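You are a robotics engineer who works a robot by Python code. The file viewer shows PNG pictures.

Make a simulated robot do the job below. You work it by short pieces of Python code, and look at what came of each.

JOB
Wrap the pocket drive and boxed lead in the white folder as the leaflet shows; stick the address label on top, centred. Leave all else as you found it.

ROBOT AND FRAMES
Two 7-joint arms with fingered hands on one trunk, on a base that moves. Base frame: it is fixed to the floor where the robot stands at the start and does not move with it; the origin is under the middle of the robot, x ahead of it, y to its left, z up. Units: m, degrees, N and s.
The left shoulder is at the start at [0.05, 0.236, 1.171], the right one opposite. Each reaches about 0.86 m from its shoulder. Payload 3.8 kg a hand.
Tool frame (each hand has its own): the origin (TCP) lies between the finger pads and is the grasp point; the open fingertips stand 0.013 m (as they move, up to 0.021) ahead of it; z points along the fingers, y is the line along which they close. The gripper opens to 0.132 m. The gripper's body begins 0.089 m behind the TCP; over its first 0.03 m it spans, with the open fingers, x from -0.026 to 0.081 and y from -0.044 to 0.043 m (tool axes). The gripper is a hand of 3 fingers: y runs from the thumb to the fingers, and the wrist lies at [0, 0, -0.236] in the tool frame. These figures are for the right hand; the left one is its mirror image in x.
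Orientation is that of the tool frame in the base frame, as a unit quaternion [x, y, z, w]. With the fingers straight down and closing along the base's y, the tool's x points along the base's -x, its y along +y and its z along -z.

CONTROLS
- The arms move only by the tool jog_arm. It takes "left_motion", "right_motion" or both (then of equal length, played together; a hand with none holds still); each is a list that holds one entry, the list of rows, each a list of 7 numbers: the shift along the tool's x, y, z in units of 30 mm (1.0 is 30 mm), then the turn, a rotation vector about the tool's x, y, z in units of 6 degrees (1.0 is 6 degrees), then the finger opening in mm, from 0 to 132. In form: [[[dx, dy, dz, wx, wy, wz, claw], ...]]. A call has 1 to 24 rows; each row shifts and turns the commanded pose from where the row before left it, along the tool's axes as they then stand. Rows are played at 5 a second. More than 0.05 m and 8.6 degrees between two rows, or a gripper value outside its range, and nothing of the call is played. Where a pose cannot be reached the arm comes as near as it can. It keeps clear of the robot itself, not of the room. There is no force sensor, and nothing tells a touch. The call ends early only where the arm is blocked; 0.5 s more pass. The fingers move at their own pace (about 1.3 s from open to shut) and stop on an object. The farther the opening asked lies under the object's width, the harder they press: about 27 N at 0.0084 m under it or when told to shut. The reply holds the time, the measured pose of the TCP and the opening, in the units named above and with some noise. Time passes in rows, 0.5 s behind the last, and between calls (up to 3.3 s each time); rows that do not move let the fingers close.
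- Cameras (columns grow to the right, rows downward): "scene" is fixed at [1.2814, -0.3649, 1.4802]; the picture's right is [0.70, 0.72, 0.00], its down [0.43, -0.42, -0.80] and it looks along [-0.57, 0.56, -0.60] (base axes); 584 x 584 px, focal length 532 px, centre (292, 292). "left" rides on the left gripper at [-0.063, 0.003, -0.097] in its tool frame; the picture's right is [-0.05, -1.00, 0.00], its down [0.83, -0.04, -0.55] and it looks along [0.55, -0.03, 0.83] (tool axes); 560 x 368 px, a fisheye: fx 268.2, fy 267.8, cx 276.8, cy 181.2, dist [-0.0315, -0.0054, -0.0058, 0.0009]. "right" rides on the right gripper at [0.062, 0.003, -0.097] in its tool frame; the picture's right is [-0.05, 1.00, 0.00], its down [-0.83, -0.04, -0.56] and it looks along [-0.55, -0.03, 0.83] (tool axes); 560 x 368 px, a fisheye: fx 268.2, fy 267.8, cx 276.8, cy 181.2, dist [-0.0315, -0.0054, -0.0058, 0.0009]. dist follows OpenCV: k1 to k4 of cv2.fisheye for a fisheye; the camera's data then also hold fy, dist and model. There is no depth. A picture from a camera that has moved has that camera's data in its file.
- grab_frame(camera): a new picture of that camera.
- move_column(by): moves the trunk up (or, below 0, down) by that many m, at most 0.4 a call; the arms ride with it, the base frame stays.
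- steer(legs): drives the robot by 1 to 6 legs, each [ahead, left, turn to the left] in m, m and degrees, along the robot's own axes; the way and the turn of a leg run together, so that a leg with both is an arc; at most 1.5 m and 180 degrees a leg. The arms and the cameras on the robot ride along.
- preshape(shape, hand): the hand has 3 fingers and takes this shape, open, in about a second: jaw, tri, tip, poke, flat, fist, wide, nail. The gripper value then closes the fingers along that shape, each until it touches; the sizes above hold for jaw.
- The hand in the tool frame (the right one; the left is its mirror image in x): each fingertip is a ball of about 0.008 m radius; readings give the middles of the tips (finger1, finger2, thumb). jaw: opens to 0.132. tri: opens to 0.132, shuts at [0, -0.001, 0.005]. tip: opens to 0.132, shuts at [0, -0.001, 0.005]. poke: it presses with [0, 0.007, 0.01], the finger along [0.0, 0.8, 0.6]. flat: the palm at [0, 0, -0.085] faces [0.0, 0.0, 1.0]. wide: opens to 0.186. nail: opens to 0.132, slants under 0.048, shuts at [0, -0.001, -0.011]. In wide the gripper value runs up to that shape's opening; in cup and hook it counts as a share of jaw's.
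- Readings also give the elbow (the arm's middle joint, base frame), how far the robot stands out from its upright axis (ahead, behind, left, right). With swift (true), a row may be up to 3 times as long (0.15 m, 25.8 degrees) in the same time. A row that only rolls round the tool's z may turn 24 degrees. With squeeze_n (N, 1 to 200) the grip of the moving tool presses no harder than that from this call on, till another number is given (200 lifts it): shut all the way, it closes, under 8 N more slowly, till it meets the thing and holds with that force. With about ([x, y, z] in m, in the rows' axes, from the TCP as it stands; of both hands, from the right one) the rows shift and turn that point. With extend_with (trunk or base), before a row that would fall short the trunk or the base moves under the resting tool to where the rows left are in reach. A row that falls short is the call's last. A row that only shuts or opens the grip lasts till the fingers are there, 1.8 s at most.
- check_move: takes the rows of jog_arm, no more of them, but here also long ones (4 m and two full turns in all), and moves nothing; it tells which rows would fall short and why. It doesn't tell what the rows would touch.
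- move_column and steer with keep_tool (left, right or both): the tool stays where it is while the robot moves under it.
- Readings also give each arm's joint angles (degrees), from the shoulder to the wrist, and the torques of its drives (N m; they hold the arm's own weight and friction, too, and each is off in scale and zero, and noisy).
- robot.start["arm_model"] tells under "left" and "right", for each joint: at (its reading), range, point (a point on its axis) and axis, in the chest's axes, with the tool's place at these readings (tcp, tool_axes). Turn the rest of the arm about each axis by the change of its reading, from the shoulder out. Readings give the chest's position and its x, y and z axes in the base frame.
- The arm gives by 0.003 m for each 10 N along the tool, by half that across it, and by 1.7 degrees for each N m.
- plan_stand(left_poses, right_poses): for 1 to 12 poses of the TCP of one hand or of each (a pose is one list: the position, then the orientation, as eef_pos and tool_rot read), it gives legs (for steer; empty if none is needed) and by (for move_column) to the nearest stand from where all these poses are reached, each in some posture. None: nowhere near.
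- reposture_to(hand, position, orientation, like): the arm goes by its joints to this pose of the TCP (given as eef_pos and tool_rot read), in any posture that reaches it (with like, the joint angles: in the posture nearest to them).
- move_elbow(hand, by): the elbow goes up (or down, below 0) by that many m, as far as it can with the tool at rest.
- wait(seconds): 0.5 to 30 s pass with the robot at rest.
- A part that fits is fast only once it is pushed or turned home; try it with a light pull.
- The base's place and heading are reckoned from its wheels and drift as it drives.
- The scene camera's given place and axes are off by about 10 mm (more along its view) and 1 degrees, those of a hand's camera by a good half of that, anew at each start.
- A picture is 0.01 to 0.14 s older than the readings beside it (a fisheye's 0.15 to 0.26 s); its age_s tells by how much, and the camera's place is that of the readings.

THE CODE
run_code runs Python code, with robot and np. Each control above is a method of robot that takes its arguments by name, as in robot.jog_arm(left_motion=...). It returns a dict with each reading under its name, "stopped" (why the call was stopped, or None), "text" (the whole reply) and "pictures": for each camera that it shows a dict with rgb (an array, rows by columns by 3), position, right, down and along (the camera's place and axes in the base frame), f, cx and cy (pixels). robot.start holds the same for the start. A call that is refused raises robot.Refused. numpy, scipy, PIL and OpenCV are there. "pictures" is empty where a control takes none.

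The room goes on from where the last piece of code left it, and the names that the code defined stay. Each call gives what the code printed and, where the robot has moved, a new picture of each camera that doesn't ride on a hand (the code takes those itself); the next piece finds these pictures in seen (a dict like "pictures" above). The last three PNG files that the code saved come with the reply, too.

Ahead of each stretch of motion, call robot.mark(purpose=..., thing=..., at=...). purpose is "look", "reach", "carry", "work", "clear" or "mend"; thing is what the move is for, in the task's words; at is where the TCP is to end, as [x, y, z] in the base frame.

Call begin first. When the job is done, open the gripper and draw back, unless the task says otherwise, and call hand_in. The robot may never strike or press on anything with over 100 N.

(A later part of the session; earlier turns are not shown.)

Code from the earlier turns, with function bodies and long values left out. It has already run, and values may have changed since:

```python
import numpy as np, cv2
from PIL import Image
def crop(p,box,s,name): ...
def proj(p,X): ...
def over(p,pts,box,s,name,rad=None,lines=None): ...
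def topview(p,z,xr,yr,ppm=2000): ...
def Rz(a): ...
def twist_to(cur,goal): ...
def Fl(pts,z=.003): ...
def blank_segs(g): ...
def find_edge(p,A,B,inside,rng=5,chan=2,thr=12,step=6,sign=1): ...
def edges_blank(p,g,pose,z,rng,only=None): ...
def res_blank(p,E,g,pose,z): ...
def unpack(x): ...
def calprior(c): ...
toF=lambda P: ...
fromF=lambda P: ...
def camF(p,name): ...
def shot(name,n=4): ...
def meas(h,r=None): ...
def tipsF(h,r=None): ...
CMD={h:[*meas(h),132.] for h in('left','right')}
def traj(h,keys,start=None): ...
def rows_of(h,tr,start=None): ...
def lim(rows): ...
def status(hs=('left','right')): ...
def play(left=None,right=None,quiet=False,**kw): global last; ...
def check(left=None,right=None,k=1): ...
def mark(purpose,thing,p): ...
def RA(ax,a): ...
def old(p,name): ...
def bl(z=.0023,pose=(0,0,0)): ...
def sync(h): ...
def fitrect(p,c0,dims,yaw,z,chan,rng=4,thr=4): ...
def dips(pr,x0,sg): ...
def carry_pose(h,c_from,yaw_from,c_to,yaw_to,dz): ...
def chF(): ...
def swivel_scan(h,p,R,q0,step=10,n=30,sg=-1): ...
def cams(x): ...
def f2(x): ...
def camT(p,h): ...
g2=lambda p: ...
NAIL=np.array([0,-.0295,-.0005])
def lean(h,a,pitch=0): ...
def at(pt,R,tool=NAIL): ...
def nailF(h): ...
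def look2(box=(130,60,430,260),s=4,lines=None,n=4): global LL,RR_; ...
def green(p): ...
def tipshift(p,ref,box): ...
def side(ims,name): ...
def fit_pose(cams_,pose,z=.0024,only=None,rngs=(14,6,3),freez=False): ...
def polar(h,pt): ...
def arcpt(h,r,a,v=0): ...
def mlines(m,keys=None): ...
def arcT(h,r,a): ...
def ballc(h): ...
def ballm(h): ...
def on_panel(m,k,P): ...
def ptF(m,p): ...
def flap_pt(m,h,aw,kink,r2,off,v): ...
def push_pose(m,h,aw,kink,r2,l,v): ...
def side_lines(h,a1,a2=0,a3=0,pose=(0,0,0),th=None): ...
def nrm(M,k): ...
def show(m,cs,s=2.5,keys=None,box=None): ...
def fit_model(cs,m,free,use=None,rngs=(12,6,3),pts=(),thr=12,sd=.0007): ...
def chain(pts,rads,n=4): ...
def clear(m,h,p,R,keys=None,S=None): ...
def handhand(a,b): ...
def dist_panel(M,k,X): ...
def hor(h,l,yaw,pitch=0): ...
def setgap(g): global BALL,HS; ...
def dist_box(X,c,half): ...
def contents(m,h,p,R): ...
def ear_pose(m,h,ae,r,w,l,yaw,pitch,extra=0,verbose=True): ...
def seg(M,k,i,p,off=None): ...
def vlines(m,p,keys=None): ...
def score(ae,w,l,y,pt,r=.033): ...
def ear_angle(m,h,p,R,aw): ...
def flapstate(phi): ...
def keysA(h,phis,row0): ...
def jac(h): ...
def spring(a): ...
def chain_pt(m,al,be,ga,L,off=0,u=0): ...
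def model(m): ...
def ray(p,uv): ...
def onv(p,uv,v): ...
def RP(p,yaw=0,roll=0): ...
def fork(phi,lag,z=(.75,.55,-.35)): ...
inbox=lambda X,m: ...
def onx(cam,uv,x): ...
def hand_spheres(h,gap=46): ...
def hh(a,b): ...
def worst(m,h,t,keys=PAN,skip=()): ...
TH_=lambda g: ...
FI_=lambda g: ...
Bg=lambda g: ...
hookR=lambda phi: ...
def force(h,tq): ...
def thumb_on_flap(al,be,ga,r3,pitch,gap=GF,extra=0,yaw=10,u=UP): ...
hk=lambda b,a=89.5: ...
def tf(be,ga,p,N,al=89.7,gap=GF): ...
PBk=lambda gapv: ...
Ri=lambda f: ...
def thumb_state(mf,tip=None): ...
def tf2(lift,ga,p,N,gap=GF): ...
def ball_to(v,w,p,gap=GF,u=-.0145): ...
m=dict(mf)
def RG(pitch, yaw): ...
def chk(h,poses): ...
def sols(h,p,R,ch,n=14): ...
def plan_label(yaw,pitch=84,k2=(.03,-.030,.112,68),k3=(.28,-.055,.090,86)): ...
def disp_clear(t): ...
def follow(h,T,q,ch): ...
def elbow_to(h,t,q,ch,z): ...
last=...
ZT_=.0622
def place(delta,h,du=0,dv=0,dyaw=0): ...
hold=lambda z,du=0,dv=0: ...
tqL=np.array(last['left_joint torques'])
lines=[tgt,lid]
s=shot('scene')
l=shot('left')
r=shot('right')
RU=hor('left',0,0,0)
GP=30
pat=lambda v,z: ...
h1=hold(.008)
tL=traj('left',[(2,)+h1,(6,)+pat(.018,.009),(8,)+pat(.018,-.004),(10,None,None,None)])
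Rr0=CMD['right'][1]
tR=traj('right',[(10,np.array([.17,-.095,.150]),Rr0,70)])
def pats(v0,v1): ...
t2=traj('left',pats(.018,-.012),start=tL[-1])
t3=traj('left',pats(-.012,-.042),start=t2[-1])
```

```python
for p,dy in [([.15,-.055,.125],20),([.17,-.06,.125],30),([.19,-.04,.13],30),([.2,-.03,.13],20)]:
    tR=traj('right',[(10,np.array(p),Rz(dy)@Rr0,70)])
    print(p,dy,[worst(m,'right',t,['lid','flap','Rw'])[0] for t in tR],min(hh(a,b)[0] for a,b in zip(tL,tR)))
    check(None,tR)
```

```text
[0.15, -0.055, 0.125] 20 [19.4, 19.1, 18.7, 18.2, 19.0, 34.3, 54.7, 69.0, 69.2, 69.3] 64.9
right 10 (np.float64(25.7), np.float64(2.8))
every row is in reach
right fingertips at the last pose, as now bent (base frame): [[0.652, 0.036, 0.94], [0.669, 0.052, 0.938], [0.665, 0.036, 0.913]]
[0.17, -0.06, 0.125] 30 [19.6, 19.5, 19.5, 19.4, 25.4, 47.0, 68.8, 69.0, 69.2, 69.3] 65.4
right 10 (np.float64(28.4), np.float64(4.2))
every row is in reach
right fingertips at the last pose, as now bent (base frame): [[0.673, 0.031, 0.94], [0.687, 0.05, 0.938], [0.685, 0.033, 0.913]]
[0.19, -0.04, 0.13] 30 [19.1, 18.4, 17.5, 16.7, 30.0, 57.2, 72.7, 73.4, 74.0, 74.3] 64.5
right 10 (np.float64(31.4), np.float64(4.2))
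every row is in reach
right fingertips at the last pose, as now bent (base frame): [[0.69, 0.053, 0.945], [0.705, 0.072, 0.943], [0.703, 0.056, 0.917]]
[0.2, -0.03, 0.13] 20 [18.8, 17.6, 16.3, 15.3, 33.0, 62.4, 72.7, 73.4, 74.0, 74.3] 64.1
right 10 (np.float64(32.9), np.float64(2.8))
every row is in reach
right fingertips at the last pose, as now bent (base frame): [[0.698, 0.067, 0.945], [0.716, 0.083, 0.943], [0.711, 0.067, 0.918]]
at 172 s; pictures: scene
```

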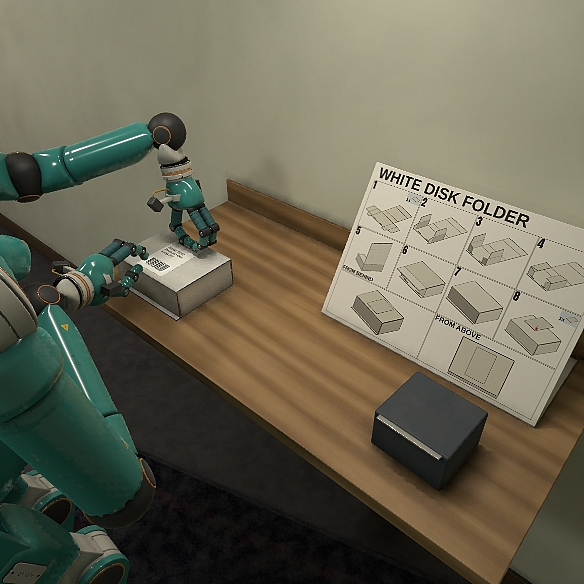

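```python
tR=traj('right',[(10,np.array([.18,-.055,.125]),Rz(32)@Rr0,70)])
mark('work','address label',tL[-1][0])
play(tL,tR)
print(force('left',tqL))
s=shot('scene'); l=shot('left')
over(g2(l),None,(0,0,560,368),2,'a.png',lines=lines)
over(s,None,(120,200,250,330),7,'b.png',lines=lines)
```

```text
["left joints allow a turn about the tool's z of: [150.0, -200.0]", "right joints allow a turn about the tool's z of: [190.0, -320.0]"]
t 174.3 chest [   7. -446.  355.]
left TCP [-44.4  42.6  60.4] err [-1.1  0.3  2.7] [ 0.5 -0.2  0.3] gap 0.0304 q [76.2, 33.2, -52.3, 90.2, 67.9, -101.0, -24.3] elb [-302. -103.  251.]
    tips [[-21.1, 30.5, 71.6], [-21.4, 53.8, 71.9], [-68.4, 42.7, 72.4]] tq [9.69, 5.67, 3.42, 0.84, 0.02, 0.18, -0.07]
right TCP [180.1 -55.8 124.9] err [ 0.1 -0.8 -0.1] [-0.5 -0.   0. ] gap 0.0694 q [11.7, 80.3, -28.9, 134.6, -5.6, -3.7, 71.4] elb [ 568. -393.  277.]
    tips [[162.0, -50.3, 165.5], [178.8, -33.1, 162.6], [183.9, -64.1, 82.1]] tq [3.5, 9.88, 3.7, 3.82, 0.01, 0.34, -0.11]
[-0.2  0.7 -5.2]
at 174 s; pictures: scene, a.png, b.png
```

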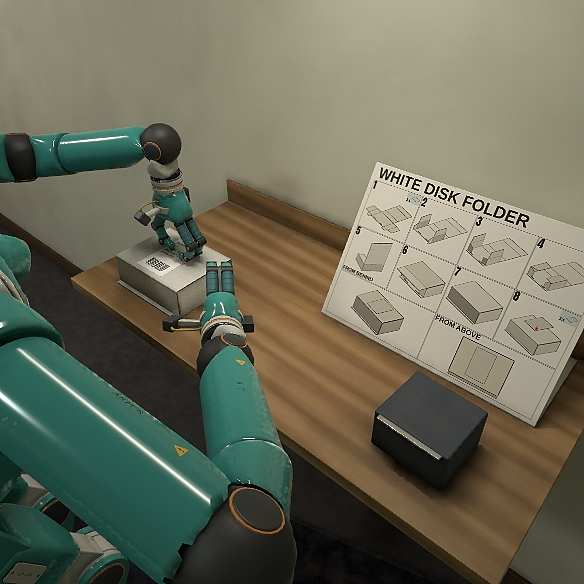

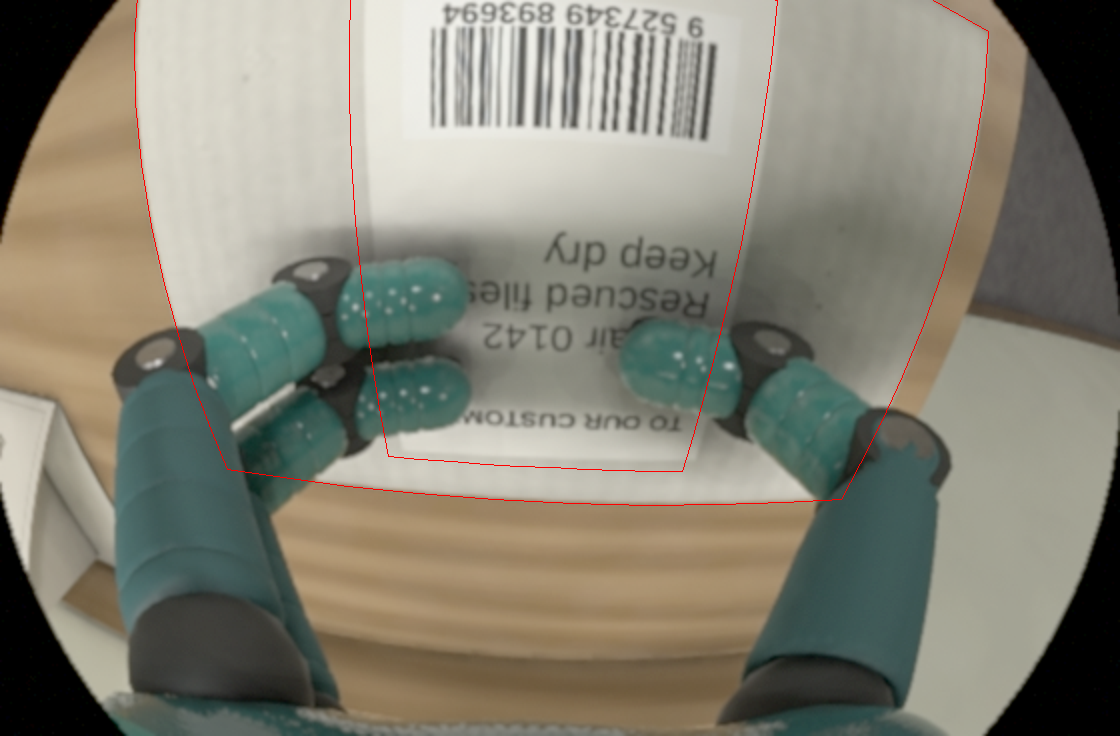

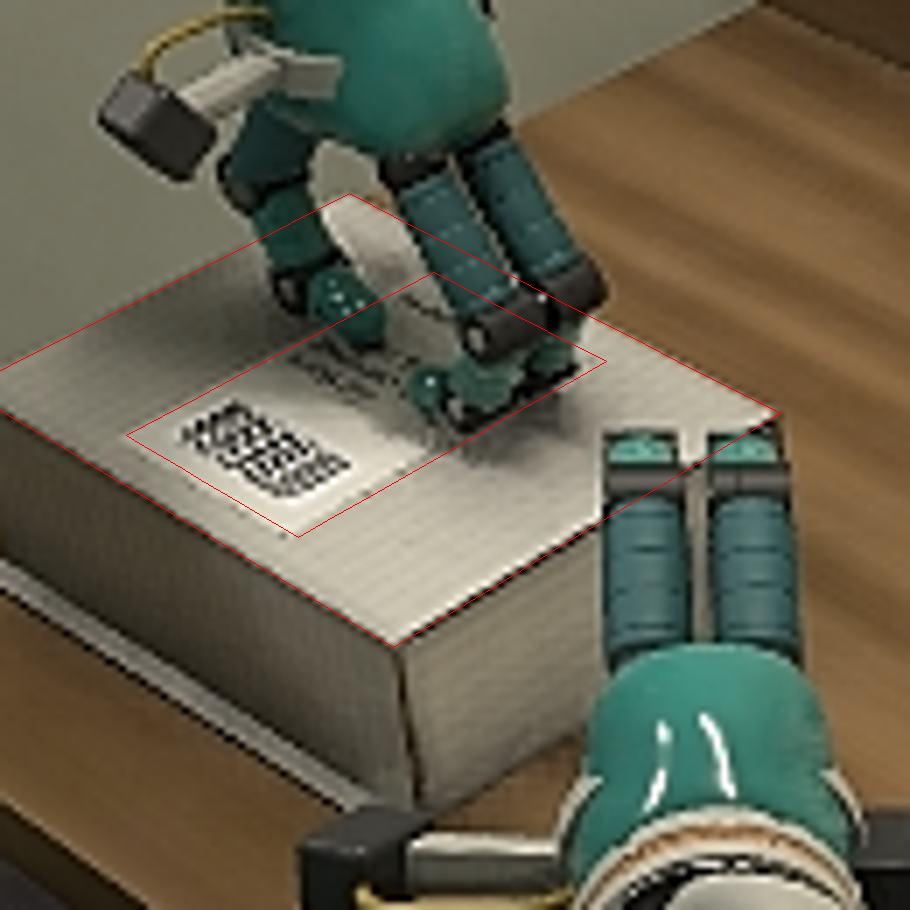

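```python
l=shot('left',6)
def prof(p,v,z,us,dv=.004):
    P=np.array([[ptF(m,[u,vv,z]) for u in us] for vv in np.linspace(v-dv,v+dv,9)])
    uv=proj(p,P.reshape(-1,3)).reshape(9,len(us),2).astype(np.float32)
    return cv2.remap(p['rgb'].astype(np.float32),uv[...,0],uv[...,1],cv2.INTER_CUBIC).mean(0)
us=np.arange(-.11,.11,.00025)
from scipy.ndimage import gaussian_filter1d as gf
def edges(p,vs,z=ZT_):
    for v in vs:
        pf=prof(p,v,z,us); out=[]
        for u0,ch in((-.097,2),(-.041,None),(.037,None),(.097,2)):
            y=pf[:,ch] if ch is not None else pf.mean(1); g=np.abs(gf(y,2,order=1)); k=np.where(np.abs(us-u0)<.006)[0]; out.append(us[k[g[k].argmax()]]*1000)
        print(v,np.round(out,1),'lid c %.1f label c %.1f w %.1f'%((out[0]+out[3])/2,(out[1]+out[2])/2,out[2]-out[1]))
edges(l,[-.04,-.03,-.02,-.01,0])
topview(g2(l),ZT_,(m['u']-.12,m['u']+.12),(m['v']-.09,m['v']+.09),4000).save('a.png')
topview(s,ZT_,(m['u']-.12,m['u']+.12),(m['v']-.09,m['v']+.09),4000).save('b.png')
```

```text
-0.04 [-97.2 -40.2  36.3  96.5] lid c -0.4 label c -2.0 w 76.5
-0.03 [-97.2 -40.5  36.   96.5] lid c -0.4 label c -2.2 w 76.5
-0.02 [-97.2 -40.5  36.   96.5] lid c -0.4 label c -2.2 w 76.5
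-0.01 [-97.2 -40.7  35.8  96.5] lid c -0.4 label c -2.5 w 76.5
0 [-95.7 -41.   35.8  96.5] lid c 0.4 label c -2.6 w 76.8
at 174 s; pictures: a.png, b.png
```

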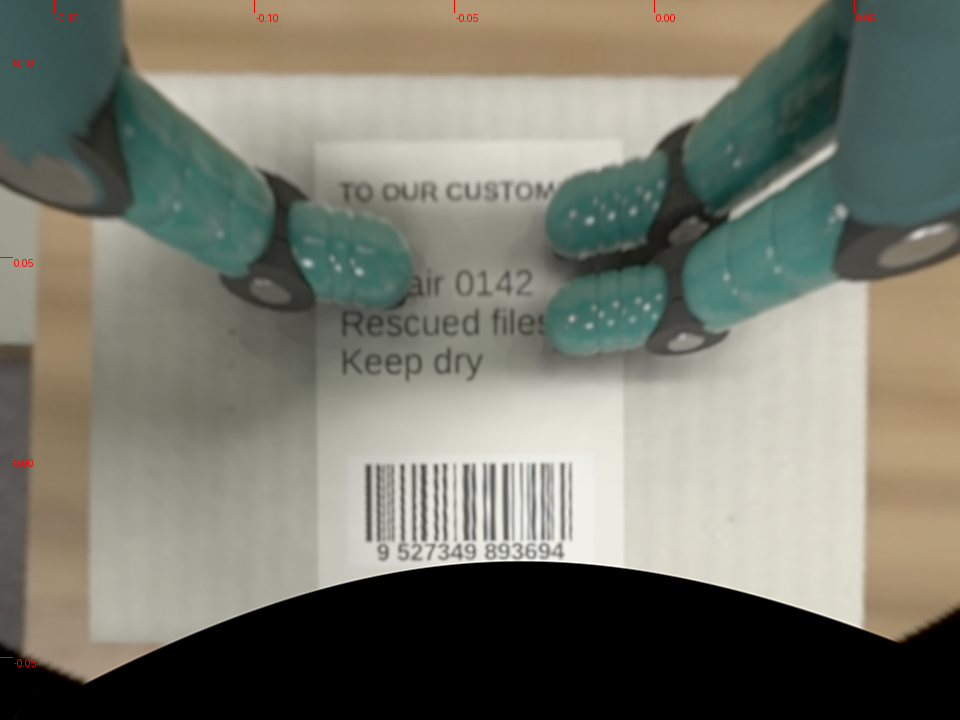

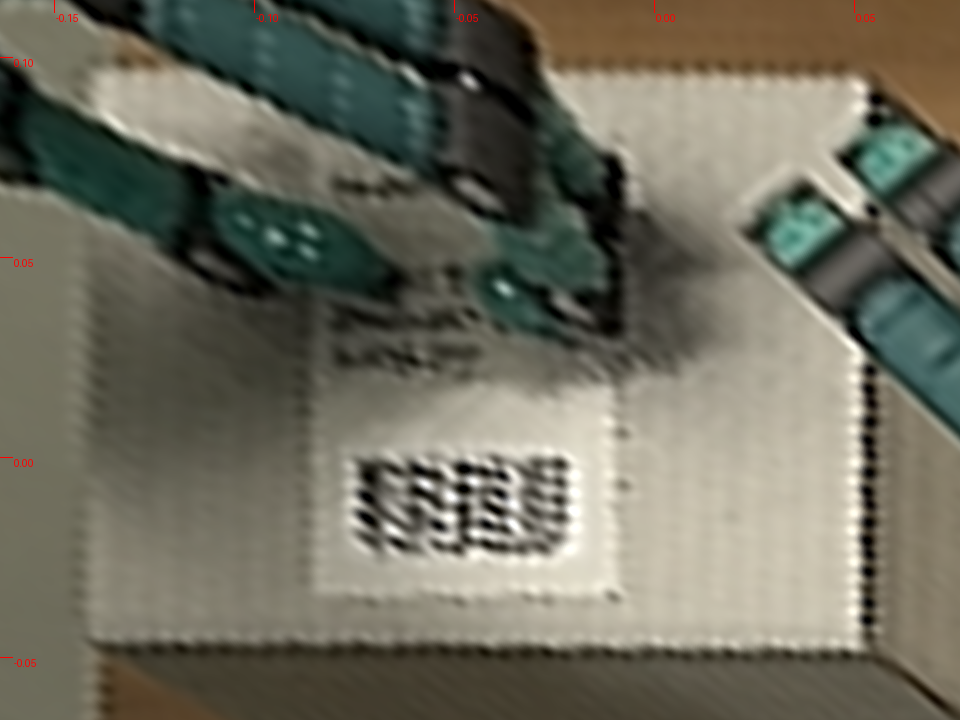

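```python
pat=lambda v,z:(at(ptF(m,[-.001,v,ZT_+z]),RU,np.array([0,0,-.0005])),RU,GP)
def pats(v0,v1): return [(2,)+pat(v0,.007),(4,)+pat(v1,.007),(6,)+pat(v1,-.0055),(8,None,None,None)]
t2=traj('left',pats(.018,-.012)); t3=traj('left',pats(-.012,-.041),start=t2[-1])
mark('work','address label',t3[-1][0])
play(t2+t3)
print(force('left',tqL)); tqP=np.array(last['left_joint torques'])
s=shot('scene'); l=shot('left')
over(g2(l),None,(0,0,560,368),2,'a.png',lines=lines)
over(s,None,(100,200,250,330),7,'b.png',lines=lines)
topview(g2(l),ZT_,(m['u']-.12,m['u']+.12),(m['v']-.09,m['v']+.09),4000).save('c.png')
```

```text
["left joints allow a turn about the tool's z of: [160.0, -190.0]"]
t 177.6 chest [   8. -445.  355.]
left TCP [-44.7 -16.1  60.3] err [0.3 0.6 4.1] [ 0.5 -0.3  0.3] gap 0.0307 q [77.6, 39.2, -59.6, 104.6, 73.3, -97.3, -12.1] elb [-330. -105.  266.]
    tips [[-21.4, -28.2, 71.5], [-21.7, -4.9, 71.8], [-68.6, -16.1, 72.3]] tq [8.76, 6.77, 3.45, 0.46, 0.03, -0.07, -0.05]
[-1.2  0.6 -6.2]
at 178 s; pictures: scene, a.png, b.png, c.png
```

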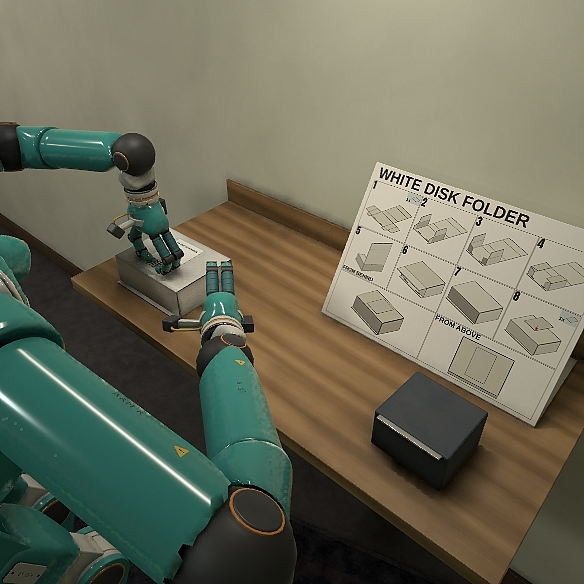

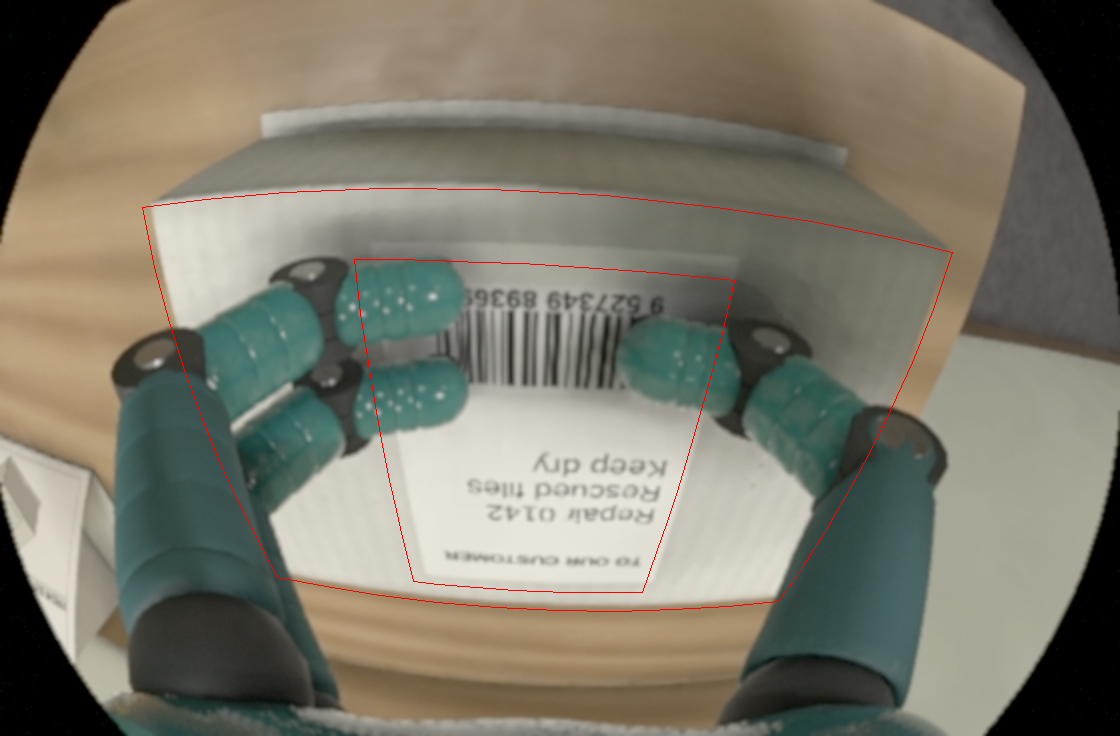

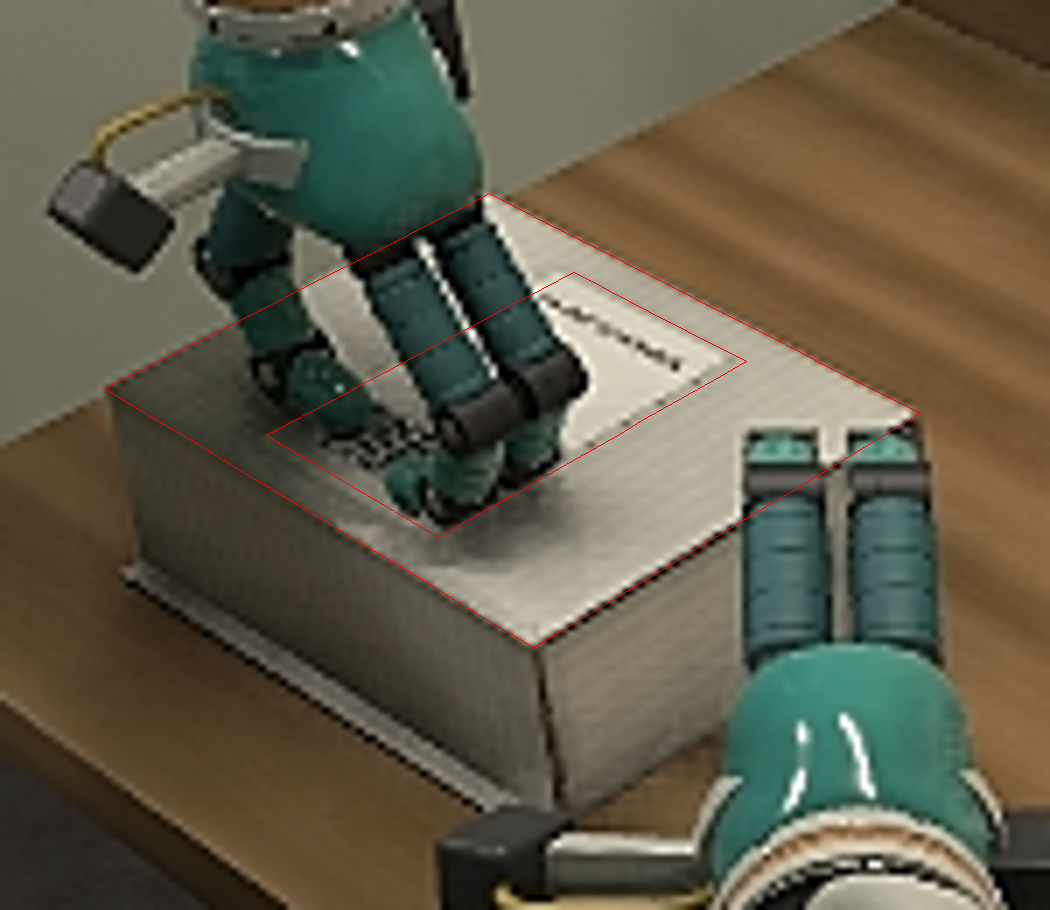

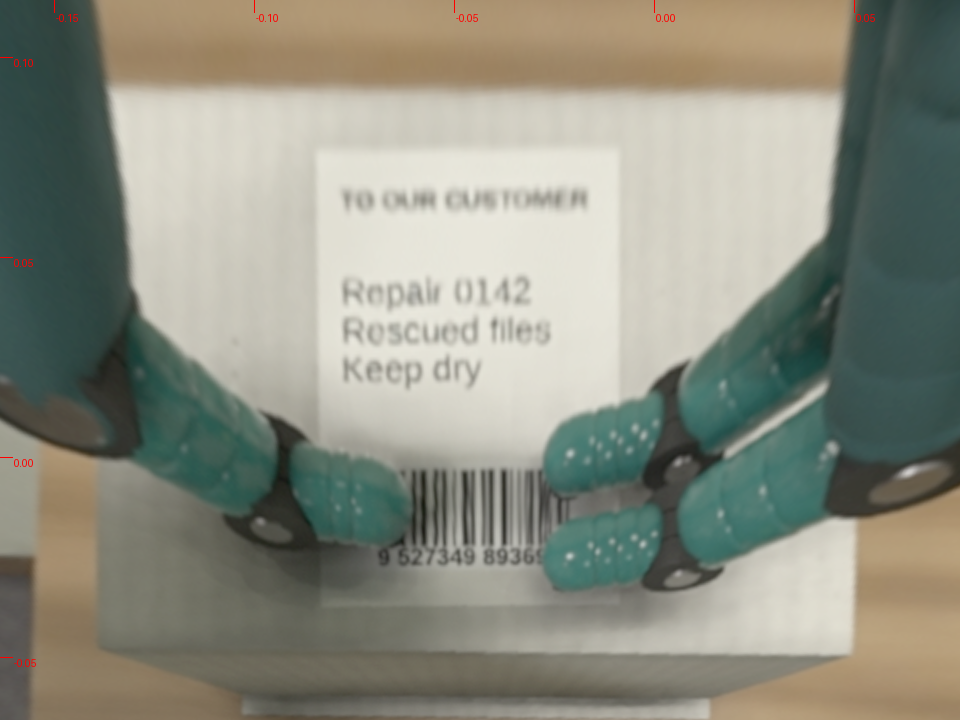

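```python
tP=traj('left',[(2,)+pat(-.041,-.0085),(4,None,None,None)])
up=pat(-.041,.012); top=pat(-.041,.135)
tU=traj('left',[(3,up[0],RU,GP),(10,top[0]+[-.02,0,0],RU,110)],start=tP[-1])
print([(inbox(t[0],m),round(t[2])) for t in tP+tU])
check(tP+tU)
```

```text
[([-1.0, -41.0, 54.5], 30), ([-1.0, -41.0, 53.2], 30), ([-1.0, -41.0, 53.2], 30), ([-1.0, -41.0, 53.2], 30), ([-1.0, -41.0, 56.9], 30), ([-1.0, -41.0, 64.5], 30), ([-1.0, -41.0, 73.7], 30), ([-2.0, -41.0, 86.9], 34), ([-4.7, -41.0, 106.0], 45), ([-8.3, -41.1, 128.5], 59), ([-12.4, -41.1, 151.4], 76), ([-16.3, -41.1, 172.3], 91), ([-19.4, -41.2, 188.3], 103), ([-21.0, -41.2, 196.7], 110)]
left 14 (np.float64(23.3), np.float64(0.0))
every row is in reach
left fingertips at the last pose, as now bent (base frame): [[0.471, 0.039, 1.01], [0.468, 0.063, 1.01], [0.423, 0.045, 1.011]]
at 178 s; pictures: scene
```

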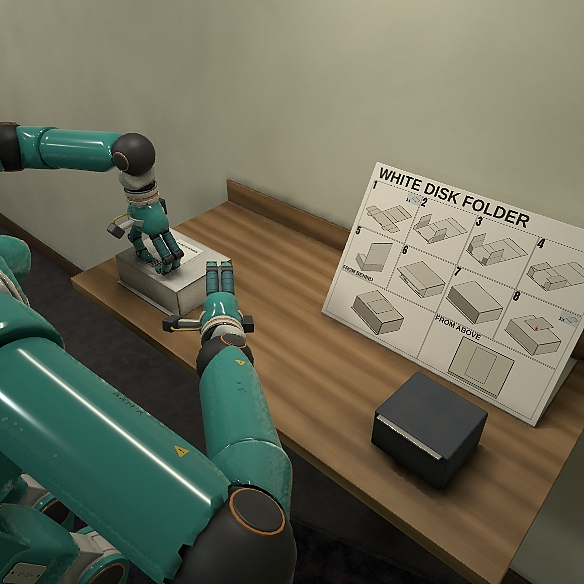

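```python
mark('work','address label',tP[-1][0])
play(tP)
print(force('left',tqL),force('left',tqP))
mark('clear','address label',tU[-1][0])
play(tU)
s=shot('scene'); l=shot('left',6); r=shot('right')
crop(g2(l),(0,0,560,368),2,'a.png')
crop(s,(100,200,250,330),7,'b.png')
topview(g2(l),ZT_,(m['u']-.12,m['u']+.12),(m['v']-.11,m['v']+.09),4000).save('c.png')
edges(l,[-.05,-.03,0,.03,.05])
```

```text
["left joints allow a turn about the tool's z of: [160.0, -190.0]"]
t 178.5 chest [   8. -445.  355.]
left TCP [-44.5 -15.6  59.8] err [0.5 1.  6.6] [ 0.5 -0.4  0.1] gap 0.0313 q [77.5, 39.2, -59.6, 104.6, 73.1, -97.2, -12.1] elb [-330. -105.  266.]
    tips [[-21.3, -27.8, 71.0], [-21.5, -4.5, 71.3], [-68.5, -15.5, 71.8]] tq [7.53, 5.47, 1.8, 0.29, 0.06, 0.0, -0.04]
[ -0.7   0.5 -10.6] [ 0.5 -0.1 -4.4]
["left joints allow a turn about the tool's z of: [160.0, -180.0]"]
t 181.0 chest [   8. -445.  355.]
left TCP [-65.2 -16.3 196.7] err [-0.3  0.4 -0. ] [ 0.3 -0.2  0.1] gap 0.0988 q [95.4, 49.0, -59.8, 107.2, 93.8, -100.1, -10.2] elb [-350.  -96.  378.]
    tips [[-4.7, -27.9, 192.2], [-3.9, -4.6, 191.5], [-127.8, -15.7, 191.9]] tq [10.48, 6.7, 5.89, -0.74, -0.03, 0.02, -0.12]
-0.05 [-96.  -38.5  37.5  97.5] lid c 0.8 label c -0.5 w 76.0
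-0.03 [-96.  -38.7  37.3  97.8] lid c 0.9 label c -0.7 w 76.0
0 [-96.  -39.2  36.8  94.5] lid c -0.7 label c -1.2 w 76.0
0.03 [-96.2 -40.   36.3  97.8] lid c 0.8 label c -1.9 w 76.3
0.05 [-96.2 -40.2  35.8  94.5] lid c -0.9 label c -2.2 w 76.0
at 181 s; pictures: scene, a.png, b.png, c.png
```

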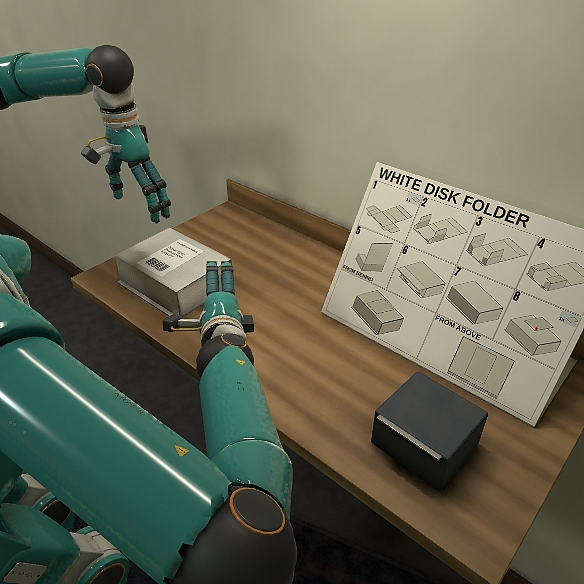

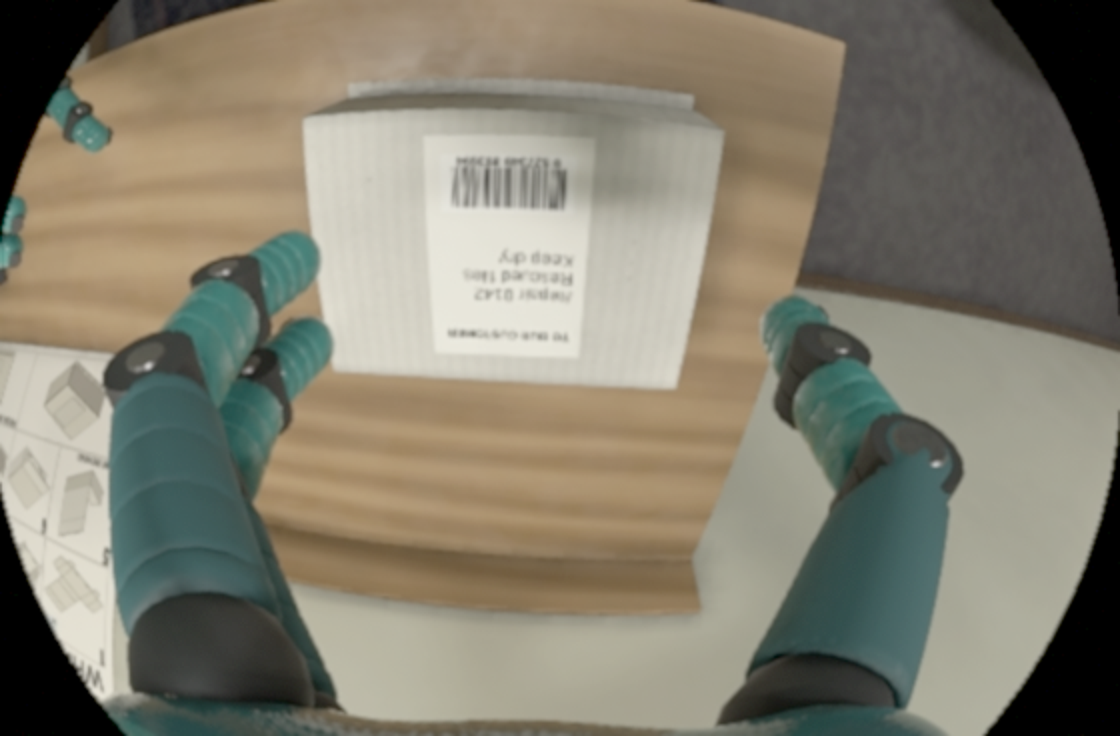

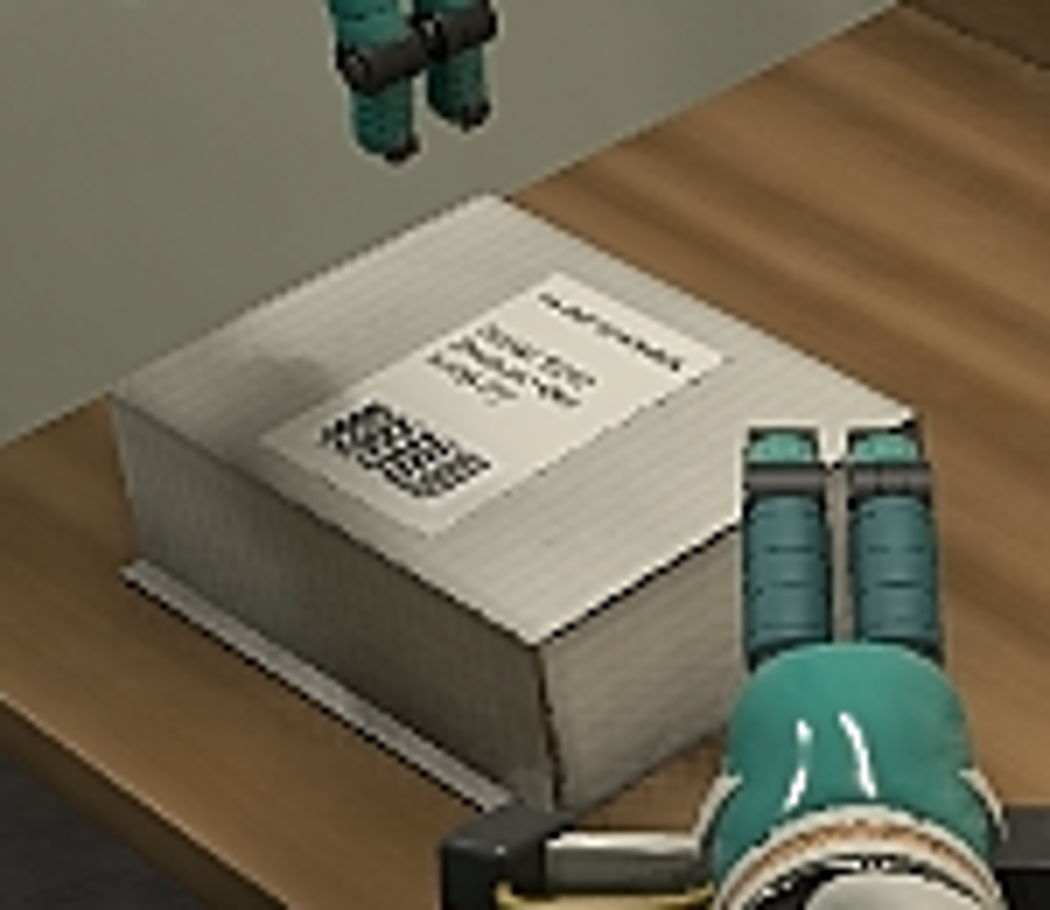

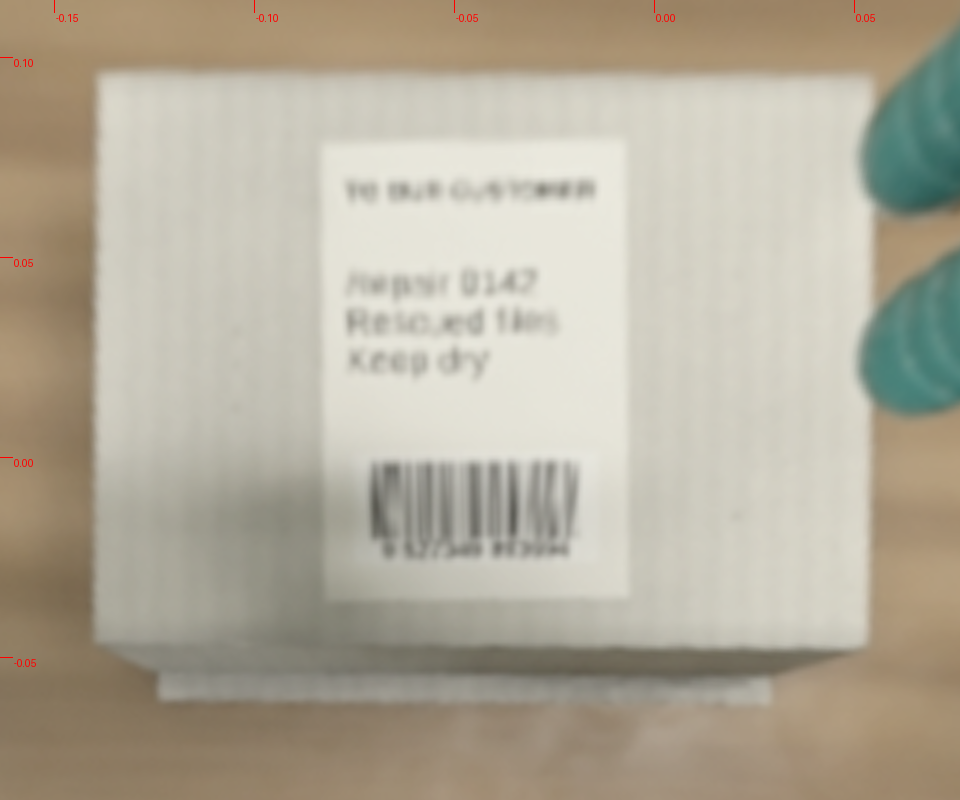

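```python
s=shot('scene',8); l=shot('left',8); r=shot('right',6)
st=robot.start['pictures']['scene']['rgb']
Image.fromarray(np.concatenate([st,s['rgb']],1)).resize((1752,876),Image.BICUBIC).save('a.png')
A=over(s,None,(105,215,245,325),7,None,lines=vlines(m,s,None))
B=over(g2(l),None,(140,25,380,95),4,None,lines=[])
W=Image.new('RGB',(980,770+280)); W.paste(A,(0,0)); W.paste(B,(0,770)); W.save('b.png')
crop(g2(r),(0,0,560,368),2,'c.png')
```

```text
at 181 s; pictures: a.png, b.png, c.png
```

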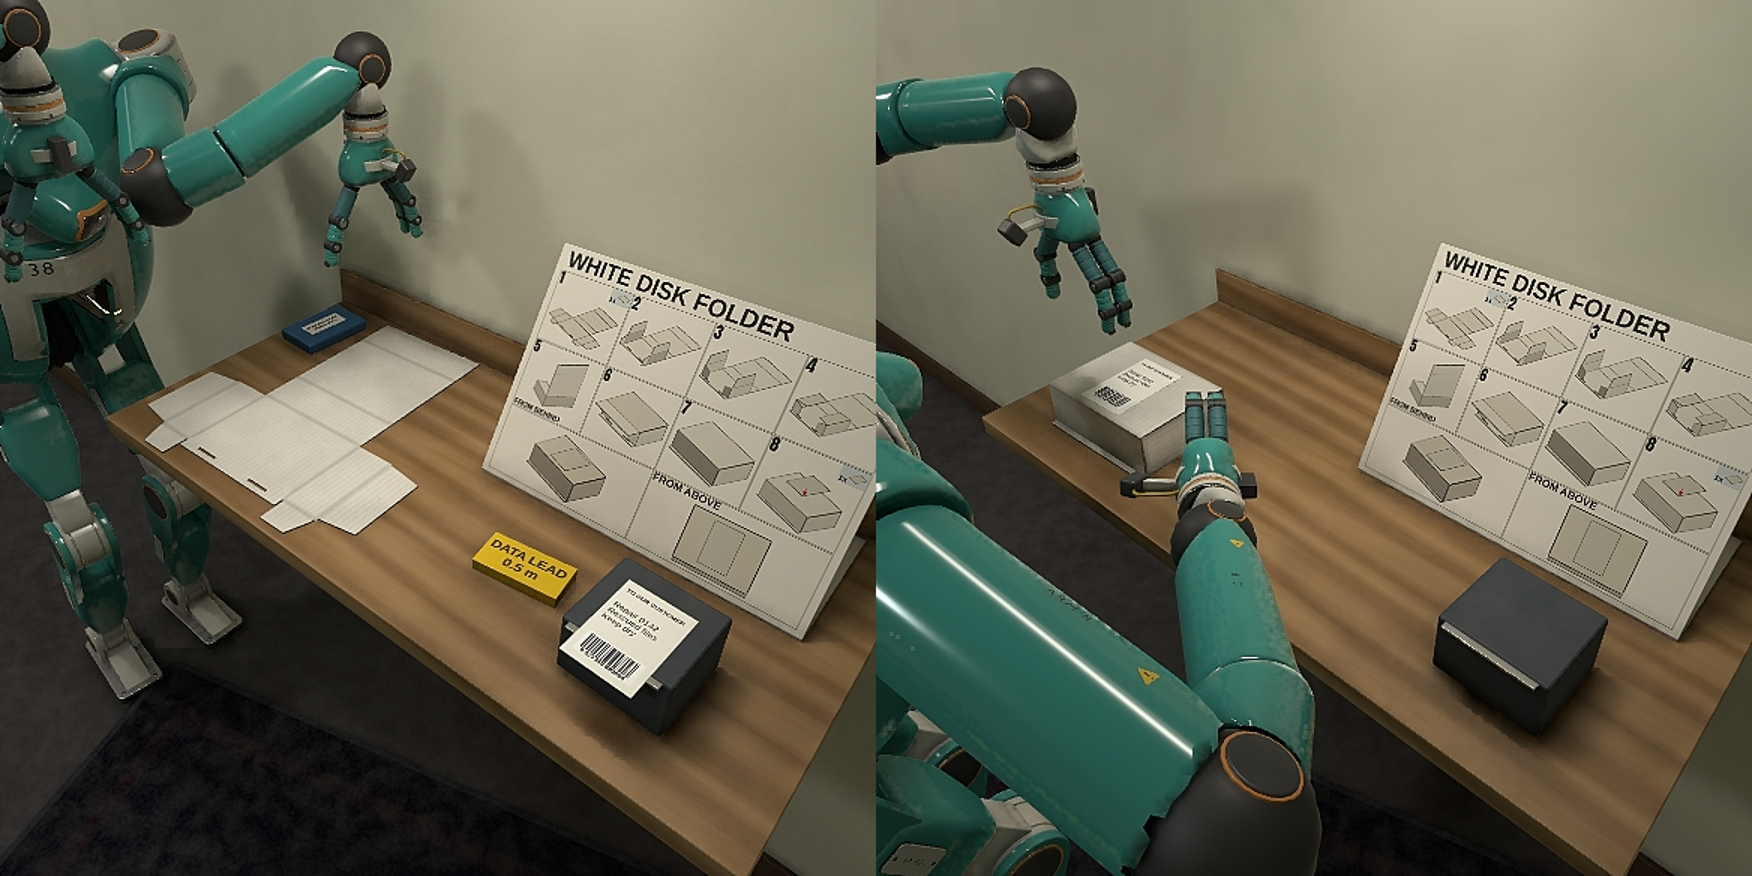

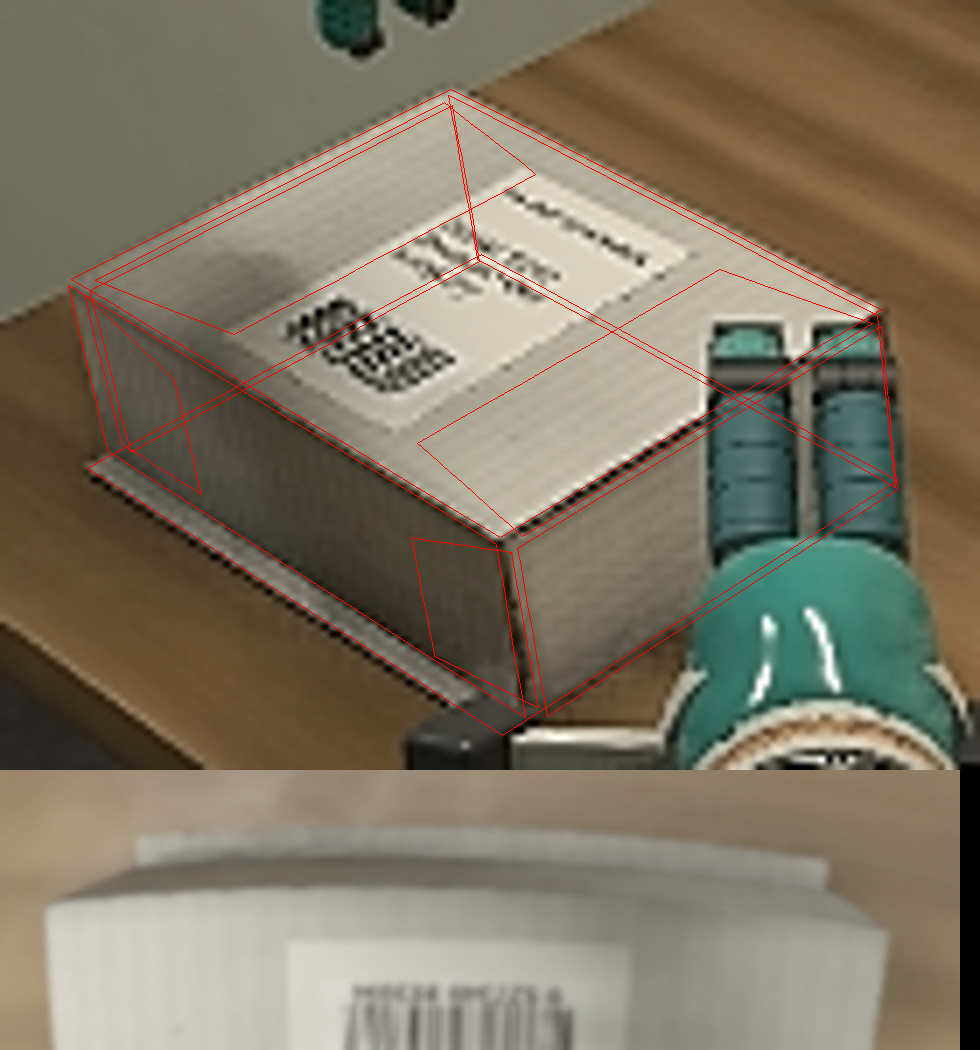

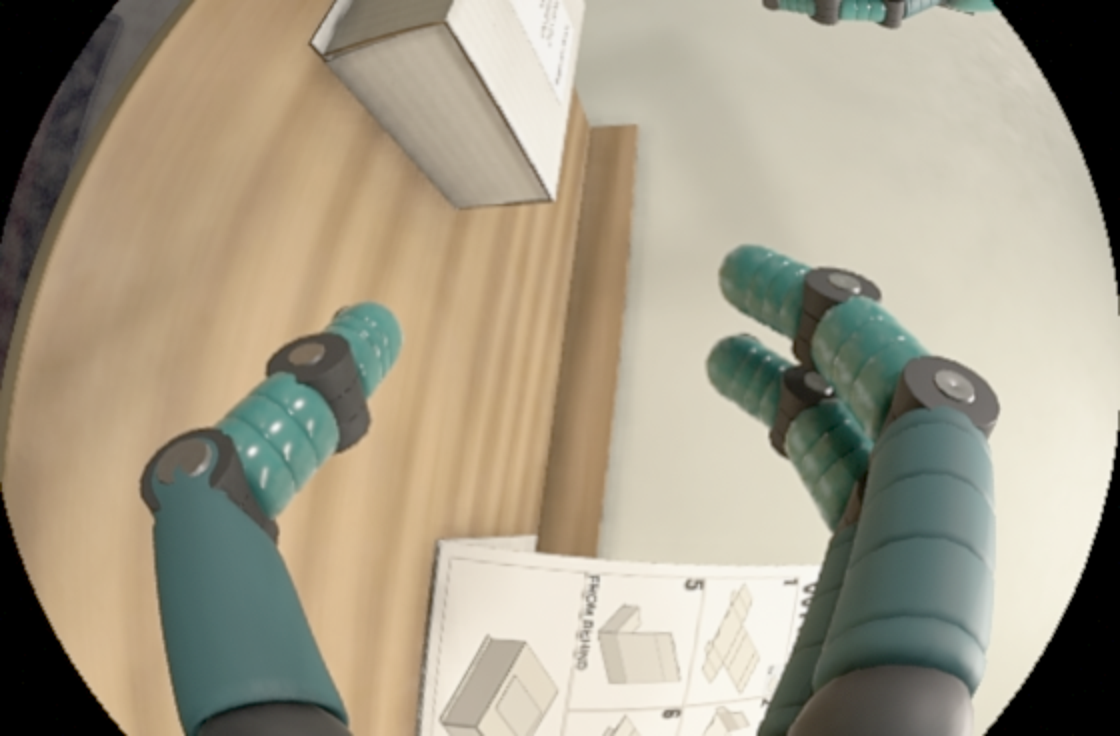

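Request:
hand_in()

```text
Handed in.
```

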